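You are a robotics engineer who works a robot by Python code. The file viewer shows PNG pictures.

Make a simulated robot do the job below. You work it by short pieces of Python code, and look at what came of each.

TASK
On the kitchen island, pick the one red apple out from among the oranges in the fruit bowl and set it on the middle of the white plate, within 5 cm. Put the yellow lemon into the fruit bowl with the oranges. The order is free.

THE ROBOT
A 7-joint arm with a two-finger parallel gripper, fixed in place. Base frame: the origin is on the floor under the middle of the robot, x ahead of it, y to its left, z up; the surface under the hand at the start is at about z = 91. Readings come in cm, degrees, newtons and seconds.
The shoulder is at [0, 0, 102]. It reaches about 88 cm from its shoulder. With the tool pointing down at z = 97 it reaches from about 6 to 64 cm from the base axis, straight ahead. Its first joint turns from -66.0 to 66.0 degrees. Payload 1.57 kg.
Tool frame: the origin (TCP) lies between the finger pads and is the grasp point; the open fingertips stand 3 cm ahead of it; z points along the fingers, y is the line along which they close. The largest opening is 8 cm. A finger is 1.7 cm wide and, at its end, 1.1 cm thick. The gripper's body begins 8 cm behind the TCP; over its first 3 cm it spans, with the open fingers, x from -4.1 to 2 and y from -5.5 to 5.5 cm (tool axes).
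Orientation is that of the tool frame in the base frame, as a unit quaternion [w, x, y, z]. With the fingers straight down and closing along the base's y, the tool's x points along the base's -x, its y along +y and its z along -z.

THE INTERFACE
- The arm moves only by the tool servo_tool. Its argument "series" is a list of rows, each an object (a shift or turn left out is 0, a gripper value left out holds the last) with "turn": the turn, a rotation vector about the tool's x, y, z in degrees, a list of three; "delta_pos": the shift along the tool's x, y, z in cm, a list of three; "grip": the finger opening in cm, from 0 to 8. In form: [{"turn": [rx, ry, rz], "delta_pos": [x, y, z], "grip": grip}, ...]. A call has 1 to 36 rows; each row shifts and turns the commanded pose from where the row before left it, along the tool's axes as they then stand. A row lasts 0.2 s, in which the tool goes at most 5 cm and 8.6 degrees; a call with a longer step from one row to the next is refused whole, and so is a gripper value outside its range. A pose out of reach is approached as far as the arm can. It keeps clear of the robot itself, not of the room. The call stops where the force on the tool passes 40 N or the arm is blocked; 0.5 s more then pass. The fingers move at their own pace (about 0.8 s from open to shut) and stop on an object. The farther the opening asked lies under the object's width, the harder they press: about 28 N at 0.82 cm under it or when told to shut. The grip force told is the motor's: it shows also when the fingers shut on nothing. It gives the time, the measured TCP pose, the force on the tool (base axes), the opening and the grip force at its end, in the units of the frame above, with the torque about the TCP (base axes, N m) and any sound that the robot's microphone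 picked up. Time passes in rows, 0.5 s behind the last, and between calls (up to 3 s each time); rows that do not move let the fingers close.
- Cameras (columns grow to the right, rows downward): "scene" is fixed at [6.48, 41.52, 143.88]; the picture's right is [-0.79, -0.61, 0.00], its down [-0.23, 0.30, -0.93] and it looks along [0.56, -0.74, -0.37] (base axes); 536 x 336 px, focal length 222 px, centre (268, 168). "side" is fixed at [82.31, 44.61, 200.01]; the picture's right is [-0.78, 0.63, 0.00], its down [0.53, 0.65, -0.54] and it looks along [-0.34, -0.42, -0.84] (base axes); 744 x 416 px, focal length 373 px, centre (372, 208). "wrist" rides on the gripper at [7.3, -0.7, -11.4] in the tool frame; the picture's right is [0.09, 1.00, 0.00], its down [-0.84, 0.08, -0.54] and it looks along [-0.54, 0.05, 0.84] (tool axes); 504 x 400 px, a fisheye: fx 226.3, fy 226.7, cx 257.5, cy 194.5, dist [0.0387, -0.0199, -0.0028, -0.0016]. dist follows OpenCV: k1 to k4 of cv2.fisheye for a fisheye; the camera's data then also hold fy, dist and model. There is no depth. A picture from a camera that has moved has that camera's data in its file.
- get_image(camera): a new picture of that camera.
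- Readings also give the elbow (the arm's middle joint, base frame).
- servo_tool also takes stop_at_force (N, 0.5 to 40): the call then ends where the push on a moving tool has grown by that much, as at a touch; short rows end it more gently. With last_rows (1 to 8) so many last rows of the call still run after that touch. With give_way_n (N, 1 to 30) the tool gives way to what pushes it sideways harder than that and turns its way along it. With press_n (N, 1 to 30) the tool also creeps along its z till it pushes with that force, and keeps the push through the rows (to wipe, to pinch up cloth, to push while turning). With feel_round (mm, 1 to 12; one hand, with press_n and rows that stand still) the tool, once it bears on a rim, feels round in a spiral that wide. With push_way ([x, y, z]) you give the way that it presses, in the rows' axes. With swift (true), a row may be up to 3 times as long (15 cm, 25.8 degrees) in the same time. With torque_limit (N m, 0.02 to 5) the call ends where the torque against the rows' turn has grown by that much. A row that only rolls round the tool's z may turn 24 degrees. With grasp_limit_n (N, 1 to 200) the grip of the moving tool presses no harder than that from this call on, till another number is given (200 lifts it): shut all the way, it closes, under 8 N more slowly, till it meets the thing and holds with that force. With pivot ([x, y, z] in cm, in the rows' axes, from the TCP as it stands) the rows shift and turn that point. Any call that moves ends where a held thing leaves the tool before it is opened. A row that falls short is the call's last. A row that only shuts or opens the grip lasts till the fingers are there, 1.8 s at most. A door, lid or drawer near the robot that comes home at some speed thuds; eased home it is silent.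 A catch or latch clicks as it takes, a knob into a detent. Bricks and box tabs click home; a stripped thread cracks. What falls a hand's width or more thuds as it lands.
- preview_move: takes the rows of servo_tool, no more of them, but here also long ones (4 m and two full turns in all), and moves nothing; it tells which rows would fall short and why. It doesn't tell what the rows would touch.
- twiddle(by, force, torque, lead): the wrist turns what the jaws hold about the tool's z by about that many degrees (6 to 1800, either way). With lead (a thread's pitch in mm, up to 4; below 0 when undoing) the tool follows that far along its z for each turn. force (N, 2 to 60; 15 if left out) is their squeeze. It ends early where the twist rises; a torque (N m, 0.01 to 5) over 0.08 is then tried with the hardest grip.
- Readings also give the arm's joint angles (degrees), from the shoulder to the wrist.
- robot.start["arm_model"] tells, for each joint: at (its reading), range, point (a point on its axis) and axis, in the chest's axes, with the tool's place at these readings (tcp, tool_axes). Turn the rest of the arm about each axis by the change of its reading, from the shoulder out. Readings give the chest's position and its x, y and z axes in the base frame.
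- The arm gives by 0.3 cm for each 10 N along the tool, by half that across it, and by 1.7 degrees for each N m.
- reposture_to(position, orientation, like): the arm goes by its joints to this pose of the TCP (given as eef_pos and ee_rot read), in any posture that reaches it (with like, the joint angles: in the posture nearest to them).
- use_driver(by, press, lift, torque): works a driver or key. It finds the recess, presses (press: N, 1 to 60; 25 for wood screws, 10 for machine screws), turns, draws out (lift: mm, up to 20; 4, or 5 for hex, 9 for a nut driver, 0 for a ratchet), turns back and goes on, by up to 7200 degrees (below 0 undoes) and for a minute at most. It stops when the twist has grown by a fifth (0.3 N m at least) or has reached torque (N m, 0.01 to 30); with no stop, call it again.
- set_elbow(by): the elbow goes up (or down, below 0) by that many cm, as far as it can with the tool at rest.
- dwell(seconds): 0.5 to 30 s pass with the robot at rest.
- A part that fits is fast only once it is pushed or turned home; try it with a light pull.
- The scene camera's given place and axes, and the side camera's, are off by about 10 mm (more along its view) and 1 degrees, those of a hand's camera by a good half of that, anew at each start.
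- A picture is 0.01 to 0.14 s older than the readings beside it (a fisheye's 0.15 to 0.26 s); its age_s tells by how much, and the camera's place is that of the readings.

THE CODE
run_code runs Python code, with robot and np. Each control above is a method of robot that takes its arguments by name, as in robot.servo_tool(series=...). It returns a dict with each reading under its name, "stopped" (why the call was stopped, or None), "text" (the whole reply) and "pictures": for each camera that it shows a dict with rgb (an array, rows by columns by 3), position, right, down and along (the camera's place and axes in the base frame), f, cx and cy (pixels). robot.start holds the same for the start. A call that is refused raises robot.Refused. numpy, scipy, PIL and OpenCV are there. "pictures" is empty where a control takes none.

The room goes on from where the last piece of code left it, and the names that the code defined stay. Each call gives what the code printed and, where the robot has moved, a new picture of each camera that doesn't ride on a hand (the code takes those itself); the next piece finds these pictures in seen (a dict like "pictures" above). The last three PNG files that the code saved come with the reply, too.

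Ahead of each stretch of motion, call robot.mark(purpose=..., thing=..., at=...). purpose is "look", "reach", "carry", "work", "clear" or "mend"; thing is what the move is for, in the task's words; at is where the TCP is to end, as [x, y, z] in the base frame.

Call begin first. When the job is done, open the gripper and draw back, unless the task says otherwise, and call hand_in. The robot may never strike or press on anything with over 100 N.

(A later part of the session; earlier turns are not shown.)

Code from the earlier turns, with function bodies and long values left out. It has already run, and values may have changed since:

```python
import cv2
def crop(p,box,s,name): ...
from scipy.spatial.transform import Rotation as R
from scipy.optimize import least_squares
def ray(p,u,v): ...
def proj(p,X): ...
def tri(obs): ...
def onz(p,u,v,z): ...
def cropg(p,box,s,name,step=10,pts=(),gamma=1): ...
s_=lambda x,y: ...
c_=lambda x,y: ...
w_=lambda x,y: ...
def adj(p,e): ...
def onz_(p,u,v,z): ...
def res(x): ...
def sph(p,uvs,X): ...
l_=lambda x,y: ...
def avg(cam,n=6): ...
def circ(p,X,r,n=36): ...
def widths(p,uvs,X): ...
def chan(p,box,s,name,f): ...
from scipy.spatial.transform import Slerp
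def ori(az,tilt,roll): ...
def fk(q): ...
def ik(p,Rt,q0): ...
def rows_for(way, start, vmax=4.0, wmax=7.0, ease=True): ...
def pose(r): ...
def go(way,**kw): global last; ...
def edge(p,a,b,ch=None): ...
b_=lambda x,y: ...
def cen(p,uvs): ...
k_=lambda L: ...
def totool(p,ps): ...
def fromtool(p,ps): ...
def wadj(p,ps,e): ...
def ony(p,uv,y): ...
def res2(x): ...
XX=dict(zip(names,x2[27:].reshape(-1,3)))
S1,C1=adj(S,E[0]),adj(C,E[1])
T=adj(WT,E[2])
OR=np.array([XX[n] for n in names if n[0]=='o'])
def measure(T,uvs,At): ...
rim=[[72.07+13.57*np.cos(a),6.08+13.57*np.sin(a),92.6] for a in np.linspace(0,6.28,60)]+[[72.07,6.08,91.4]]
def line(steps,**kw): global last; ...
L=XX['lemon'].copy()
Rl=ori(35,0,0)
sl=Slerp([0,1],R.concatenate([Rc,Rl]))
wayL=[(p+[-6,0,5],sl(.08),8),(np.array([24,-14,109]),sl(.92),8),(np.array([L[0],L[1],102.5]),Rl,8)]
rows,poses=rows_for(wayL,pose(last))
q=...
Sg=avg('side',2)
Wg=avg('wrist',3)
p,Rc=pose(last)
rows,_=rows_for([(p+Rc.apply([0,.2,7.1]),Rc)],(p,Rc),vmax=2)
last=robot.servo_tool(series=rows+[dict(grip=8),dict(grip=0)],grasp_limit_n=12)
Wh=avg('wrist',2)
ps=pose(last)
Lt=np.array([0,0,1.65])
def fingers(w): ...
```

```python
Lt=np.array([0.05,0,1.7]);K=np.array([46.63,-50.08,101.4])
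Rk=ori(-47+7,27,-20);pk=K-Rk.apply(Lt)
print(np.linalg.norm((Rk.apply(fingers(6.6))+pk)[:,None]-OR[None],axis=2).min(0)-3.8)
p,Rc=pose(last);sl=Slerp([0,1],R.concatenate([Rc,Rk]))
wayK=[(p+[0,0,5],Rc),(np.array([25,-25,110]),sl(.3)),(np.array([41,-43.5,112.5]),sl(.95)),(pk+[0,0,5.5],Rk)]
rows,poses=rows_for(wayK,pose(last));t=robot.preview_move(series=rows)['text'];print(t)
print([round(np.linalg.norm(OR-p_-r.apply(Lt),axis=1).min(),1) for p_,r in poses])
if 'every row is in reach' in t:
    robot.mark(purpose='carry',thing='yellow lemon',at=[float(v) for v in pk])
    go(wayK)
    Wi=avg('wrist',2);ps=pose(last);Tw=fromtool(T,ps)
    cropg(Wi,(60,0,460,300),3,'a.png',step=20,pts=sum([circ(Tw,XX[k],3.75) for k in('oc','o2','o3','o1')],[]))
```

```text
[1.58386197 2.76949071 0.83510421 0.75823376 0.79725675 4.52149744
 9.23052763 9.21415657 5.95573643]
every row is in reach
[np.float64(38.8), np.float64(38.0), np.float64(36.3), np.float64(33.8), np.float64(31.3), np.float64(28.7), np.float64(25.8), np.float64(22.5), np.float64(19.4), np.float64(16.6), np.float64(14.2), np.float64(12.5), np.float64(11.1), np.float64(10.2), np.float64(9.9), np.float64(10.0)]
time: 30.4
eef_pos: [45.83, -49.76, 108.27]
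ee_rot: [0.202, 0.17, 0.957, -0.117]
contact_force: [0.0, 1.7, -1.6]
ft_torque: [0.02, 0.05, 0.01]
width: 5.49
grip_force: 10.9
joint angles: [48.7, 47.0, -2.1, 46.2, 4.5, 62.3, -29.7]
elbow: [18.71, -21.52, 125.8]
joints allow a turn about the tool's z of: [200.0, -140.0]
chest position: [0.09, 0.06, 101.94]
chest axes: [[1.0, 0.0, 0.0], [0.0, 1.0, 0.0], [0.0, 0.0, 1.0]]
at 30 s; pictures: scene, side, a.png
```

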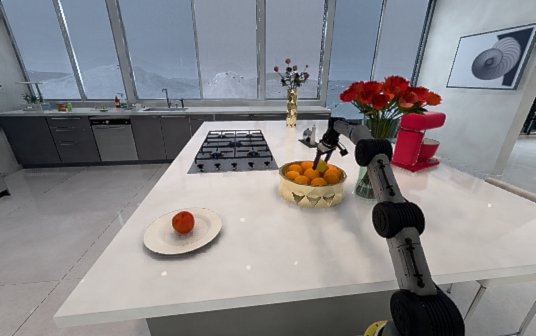

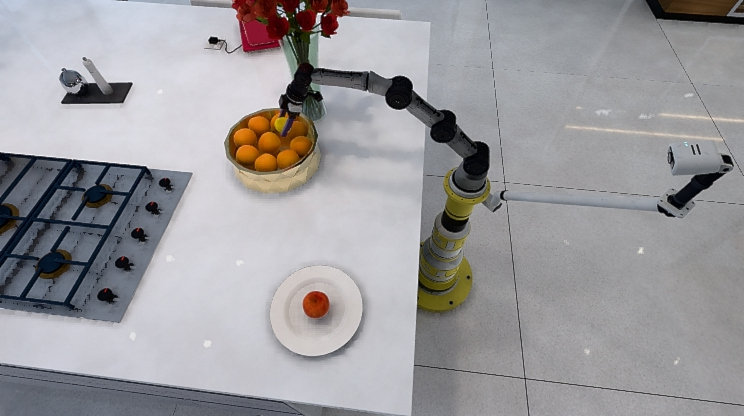

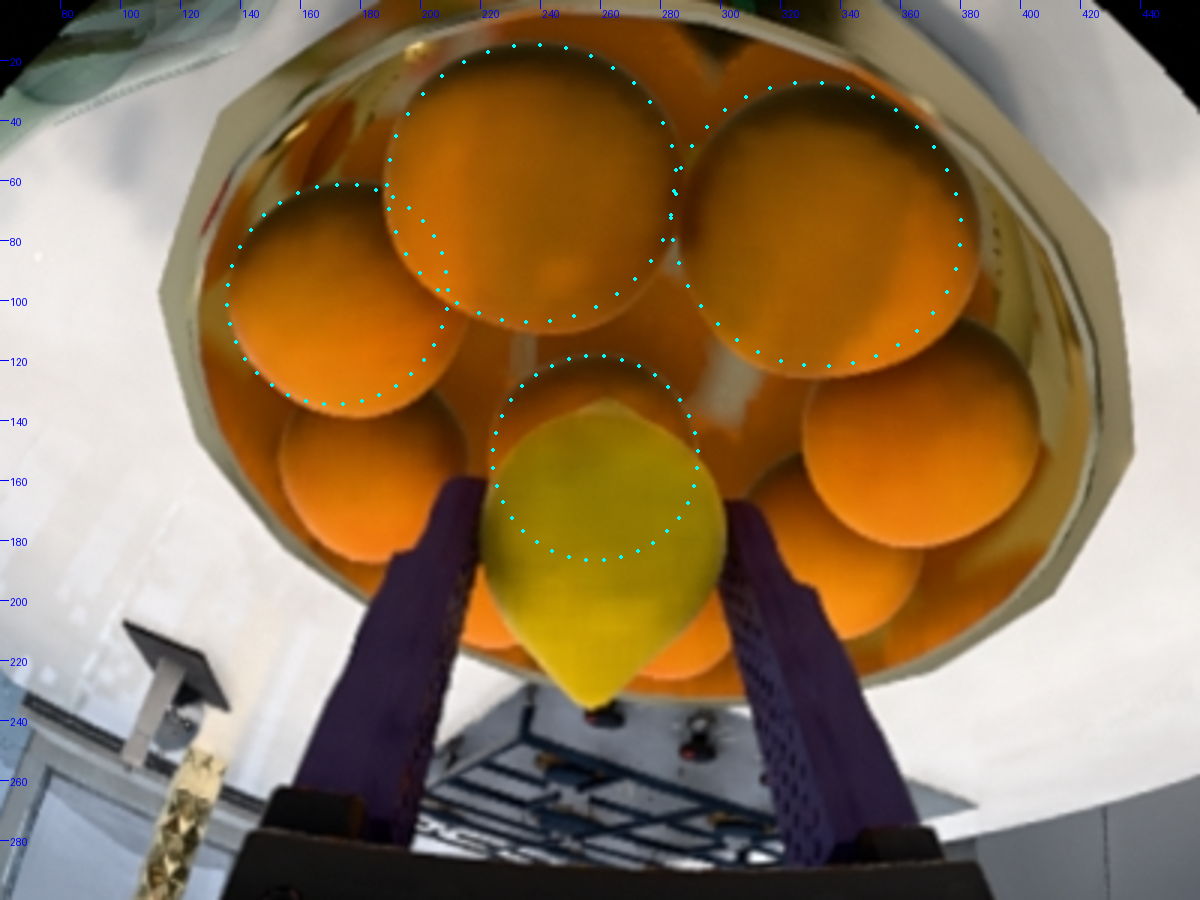

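```python
p,Rc=pose(last);d=pk+[.2,.1,0]-p;print(d)
line([[d[0]/8,d[1]/8,-.5]]*8+[[0,0,-.2]]*9,stop_at_force=2.5)
Wj=avg('wrist',2);cropg(Wj,(60,0,460,300),3,'a.png',step=20)
```

```text
[ 0.45184097  0.26228382 -5.33395833]
time: 34.0
eef_pos: [46.36, -49.32, 103.18]
ee_rot: [0.202, 0.17, 0.957, -0.117]
contact_force: [1.0, 0.1, -1.1]
ft_torque: [0.02, -0.02, 0.0]
width: 5.49
grip_force: 10.7
joint angles: [48.1, 45.2, 2.4, 52.9, 4.6, 52.9, -29.9]
elbow: [19.26, -21.42, 125.26]
joints allow a turn about the tool's z of: [200.0, -140.0]
chest position: [0.09, 0.06, 101.94]
chest axes: [[1.0, 0.0, 0.0], [0.0, 1.0, 0.0], [0.0, 0.0, 1.0]]
stopped in row 15: the force on the tool changed by as much as was asked; the commanded pose now lies on the row's line, as far along as the tool got
at 34 s; pictures: scene, side, a.png
```

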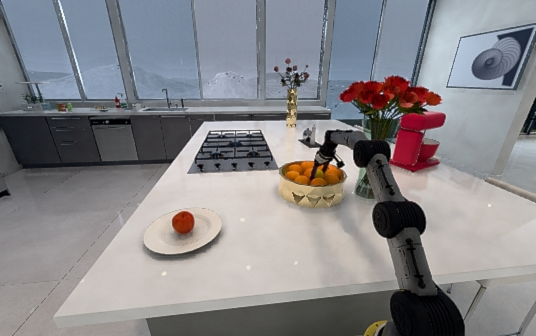

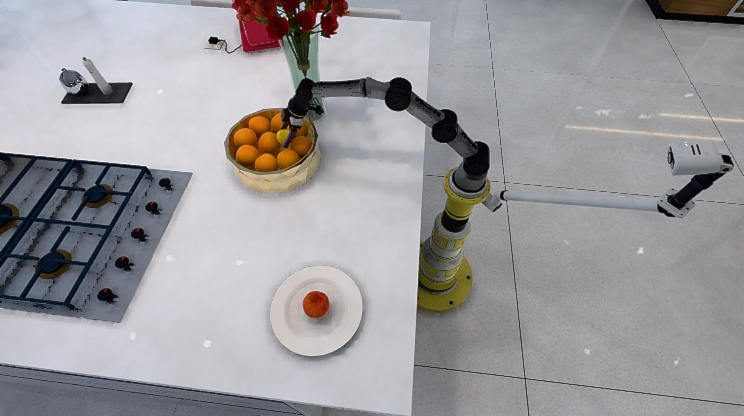

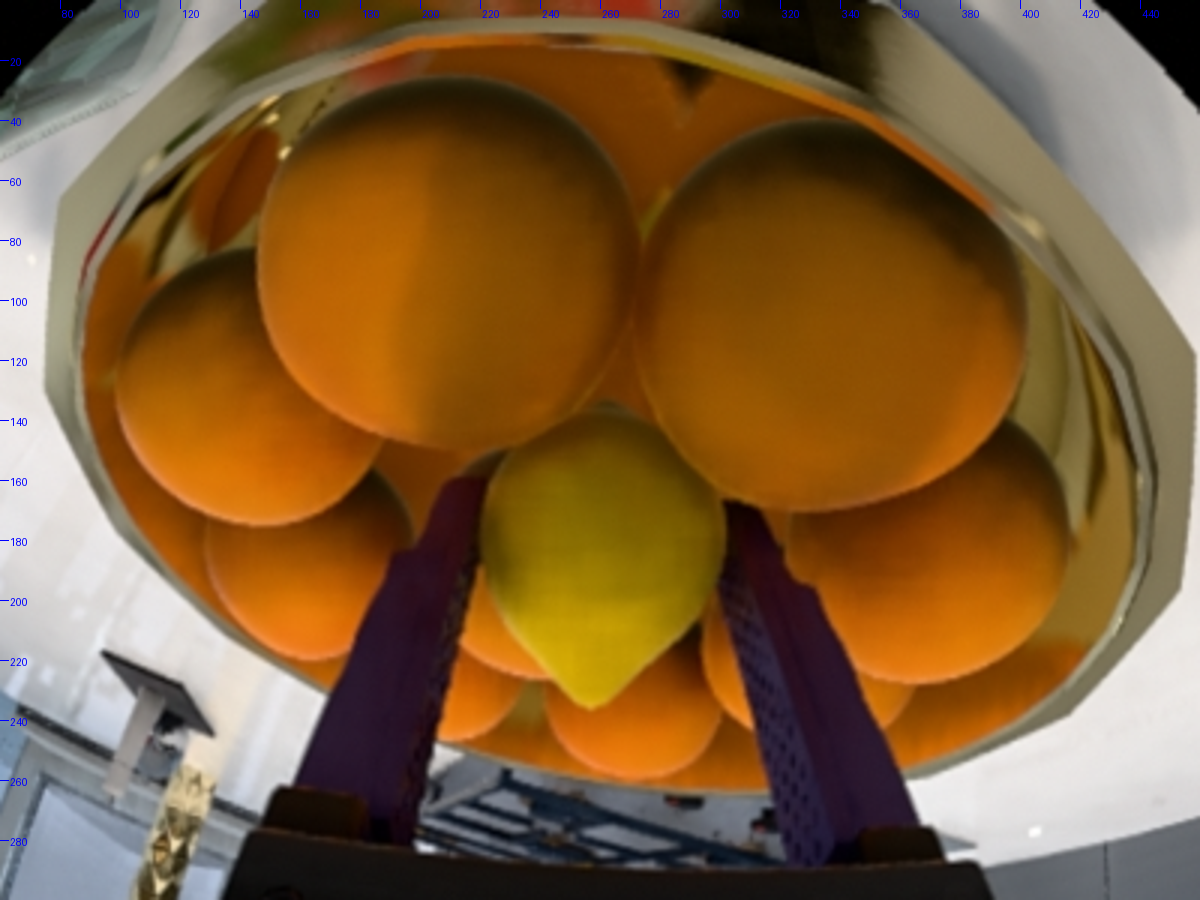

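```python
p,Rc=pose(last);end=p-Rc.apply([0,0,15])+[-2,5,0]
robot.mark(purpose='clear',thing='yellow lemon',at=[float(v) for v in end])
rows,_=rows_for([(p-Rc.apply([0,0,5]),Rc,6.7),(end,Rc,8)],(p,Rc),vmax=2.6)
last=robot.servo_tool(series=[dict(grip=6.7),dict(grip=6.7)]+rows);print(last['text'])
Wk=avg('wrist',2);Sk=avg('side',2);Ck=avg('scene',2)
cropg(Wk,(0,0,504,400),2,'a.png',step=50);cropg(Sk,(215,95,375,365),4,'b.png',pts=[proj(S1,X) for X in list(OR)+rim]);cropg(Ck,(130,140,390,265),5,'c.png')
```

```text
time: 36.7
eef_pos: [39.06, -40.01, 116.56]
ee_rot: [0.202, 0.17, 0.957, -0.116]
contact_force: [-0.2, -0.1, 0.2]
ft_torque: [-0.01, 0.01, -0.04]
width: 7.97
grip_force: 0.0
joint angles: [47.0, 21.8, 1.9, 69.4, 3.7, 60.1, -28.0]
elbow: [11.73, -12.48, 134.89]
joints allow a turn about the tool's z of: [200.0, -140.0]
chest position: [0.09, 0.06, 101.94]
chest axes: [[1.0, 0.0, 0.0], [0.0, 1.0, 0.0], [0.0, 0.0, 1.0]]
at 37 s; pictures: scene, side, a.png, b.png, c.png
```

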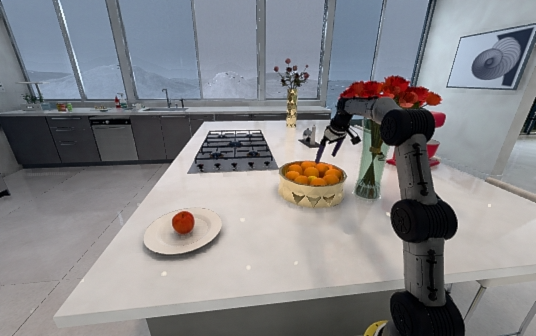

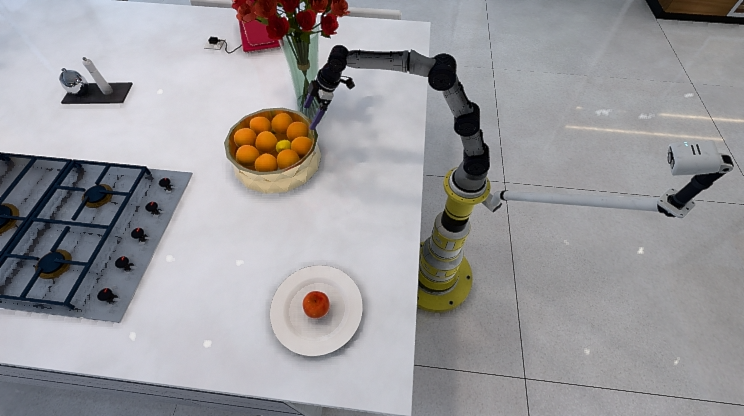

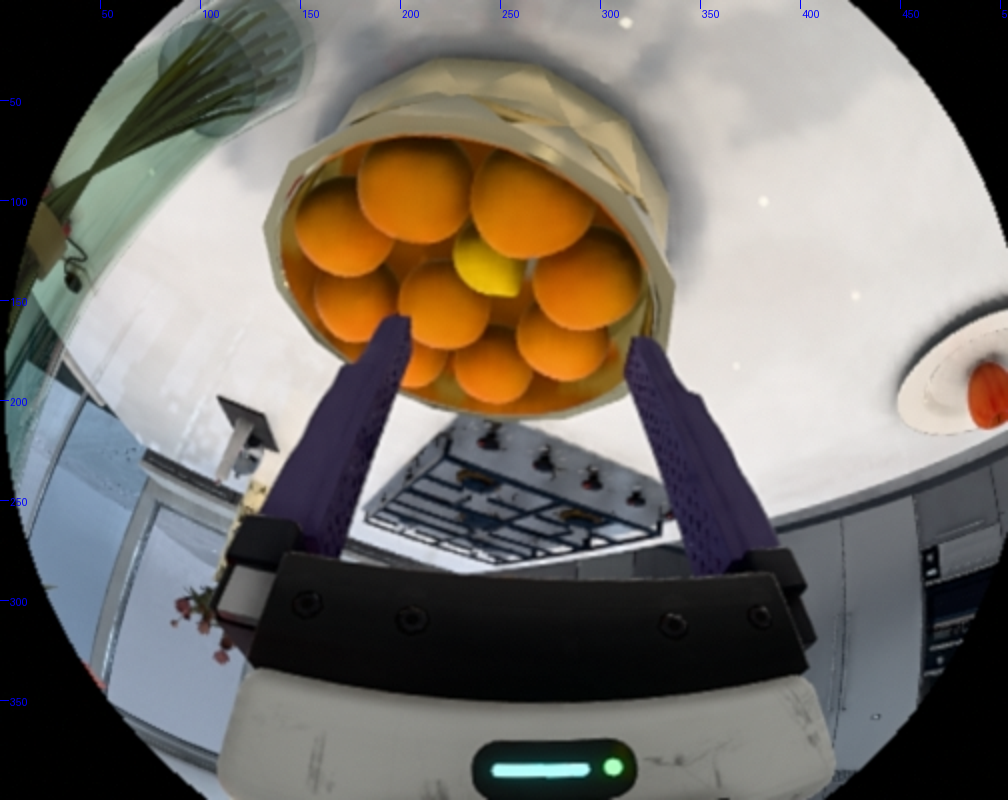

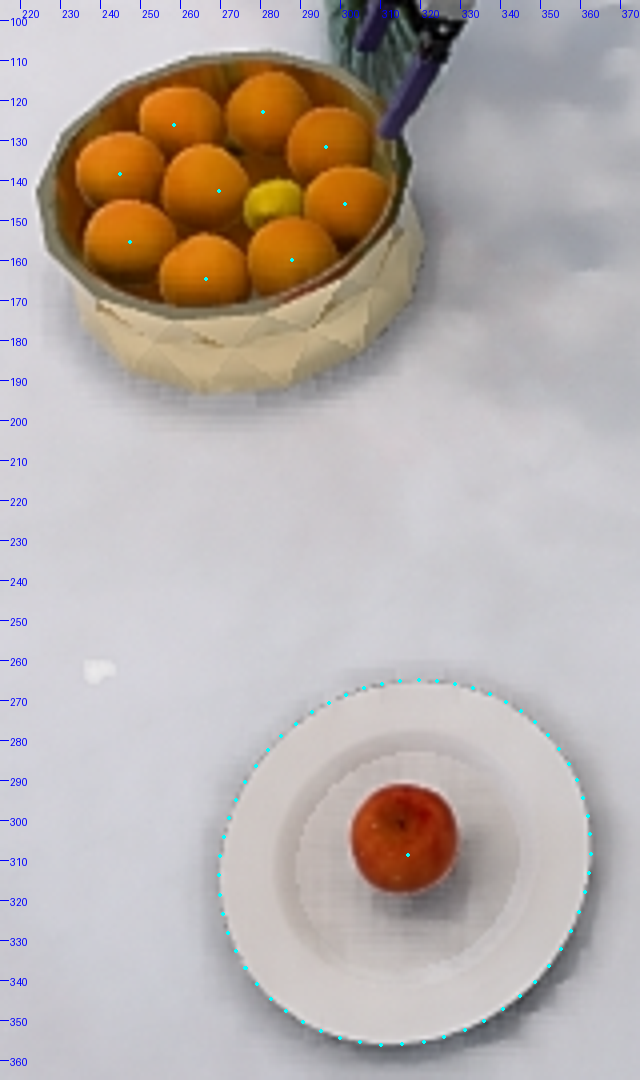

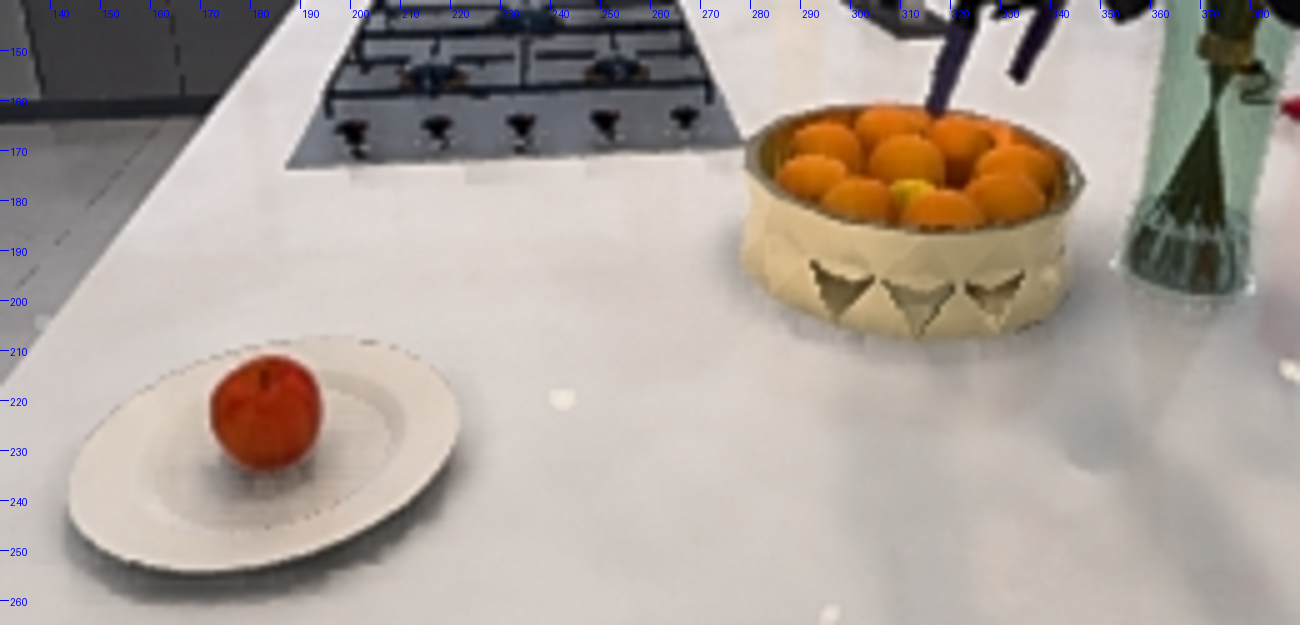

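```python
X,e=tri([(S1,215+404/4,95+838/4),(C1,130+266/5,140+412/5)]);print('apple',X,e,np.hypot(X[0]-72.07,X[1]-6.08))
Tw=fromtool(T,pose(last))
print('lemon',tri([(S1,215+275/4,95+208/4),(Tw,245,130)]))
X,e=tri([(S1,215+205/4,95+187/4),(Tw,222,152),(C1,130+906/5,140+171/5)]);print('middle orange',X,np.linalg.norm(X-XX['oc']))
W2=avg('wrist',2);print(np.abs(cv2.GaussianBlur(W2['f32']-Wk['f32'],(5,5),0))[60:210,130:340].max())
cropg(W2,(120,20,350,220),4,'a.png',step=50)
```

```text
apple [71.97  6.33 95.09] [0.2, 0.2] 0.2692582403567231
lemon (array([ 48.39, -49.  ,  98.34]), [0.07, 0.07])
middle orange [ 52.27 -54.63  98.91] 1.2764716506891438
6.9785156
at 37 s; pictures: a.png
```

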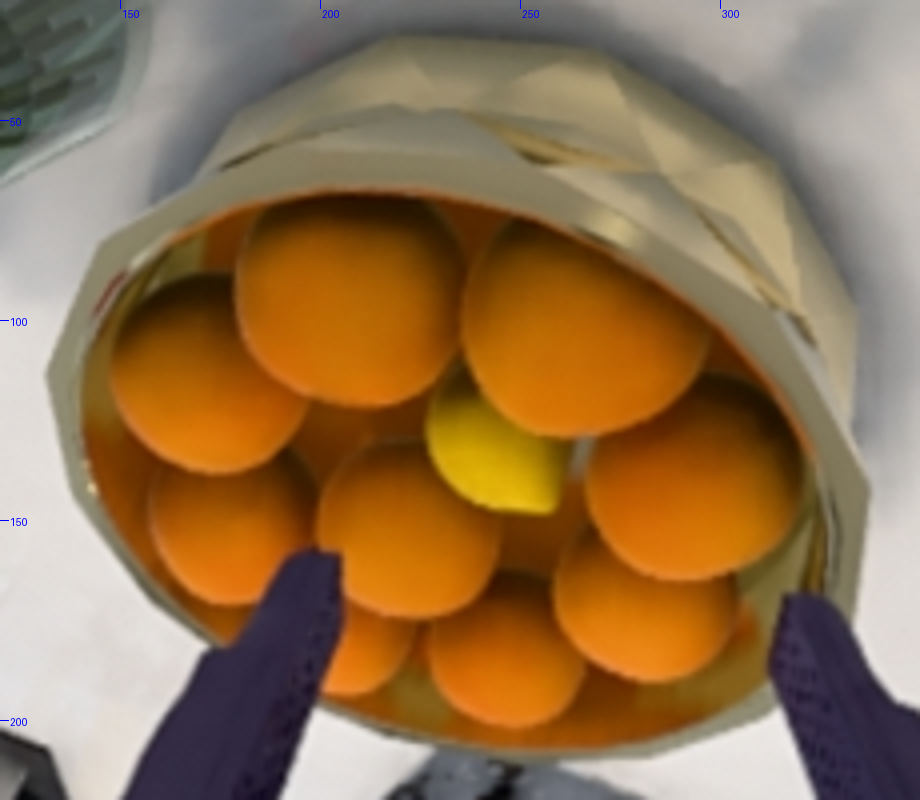

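Request:
hand_in()

```text
Handed in.
```

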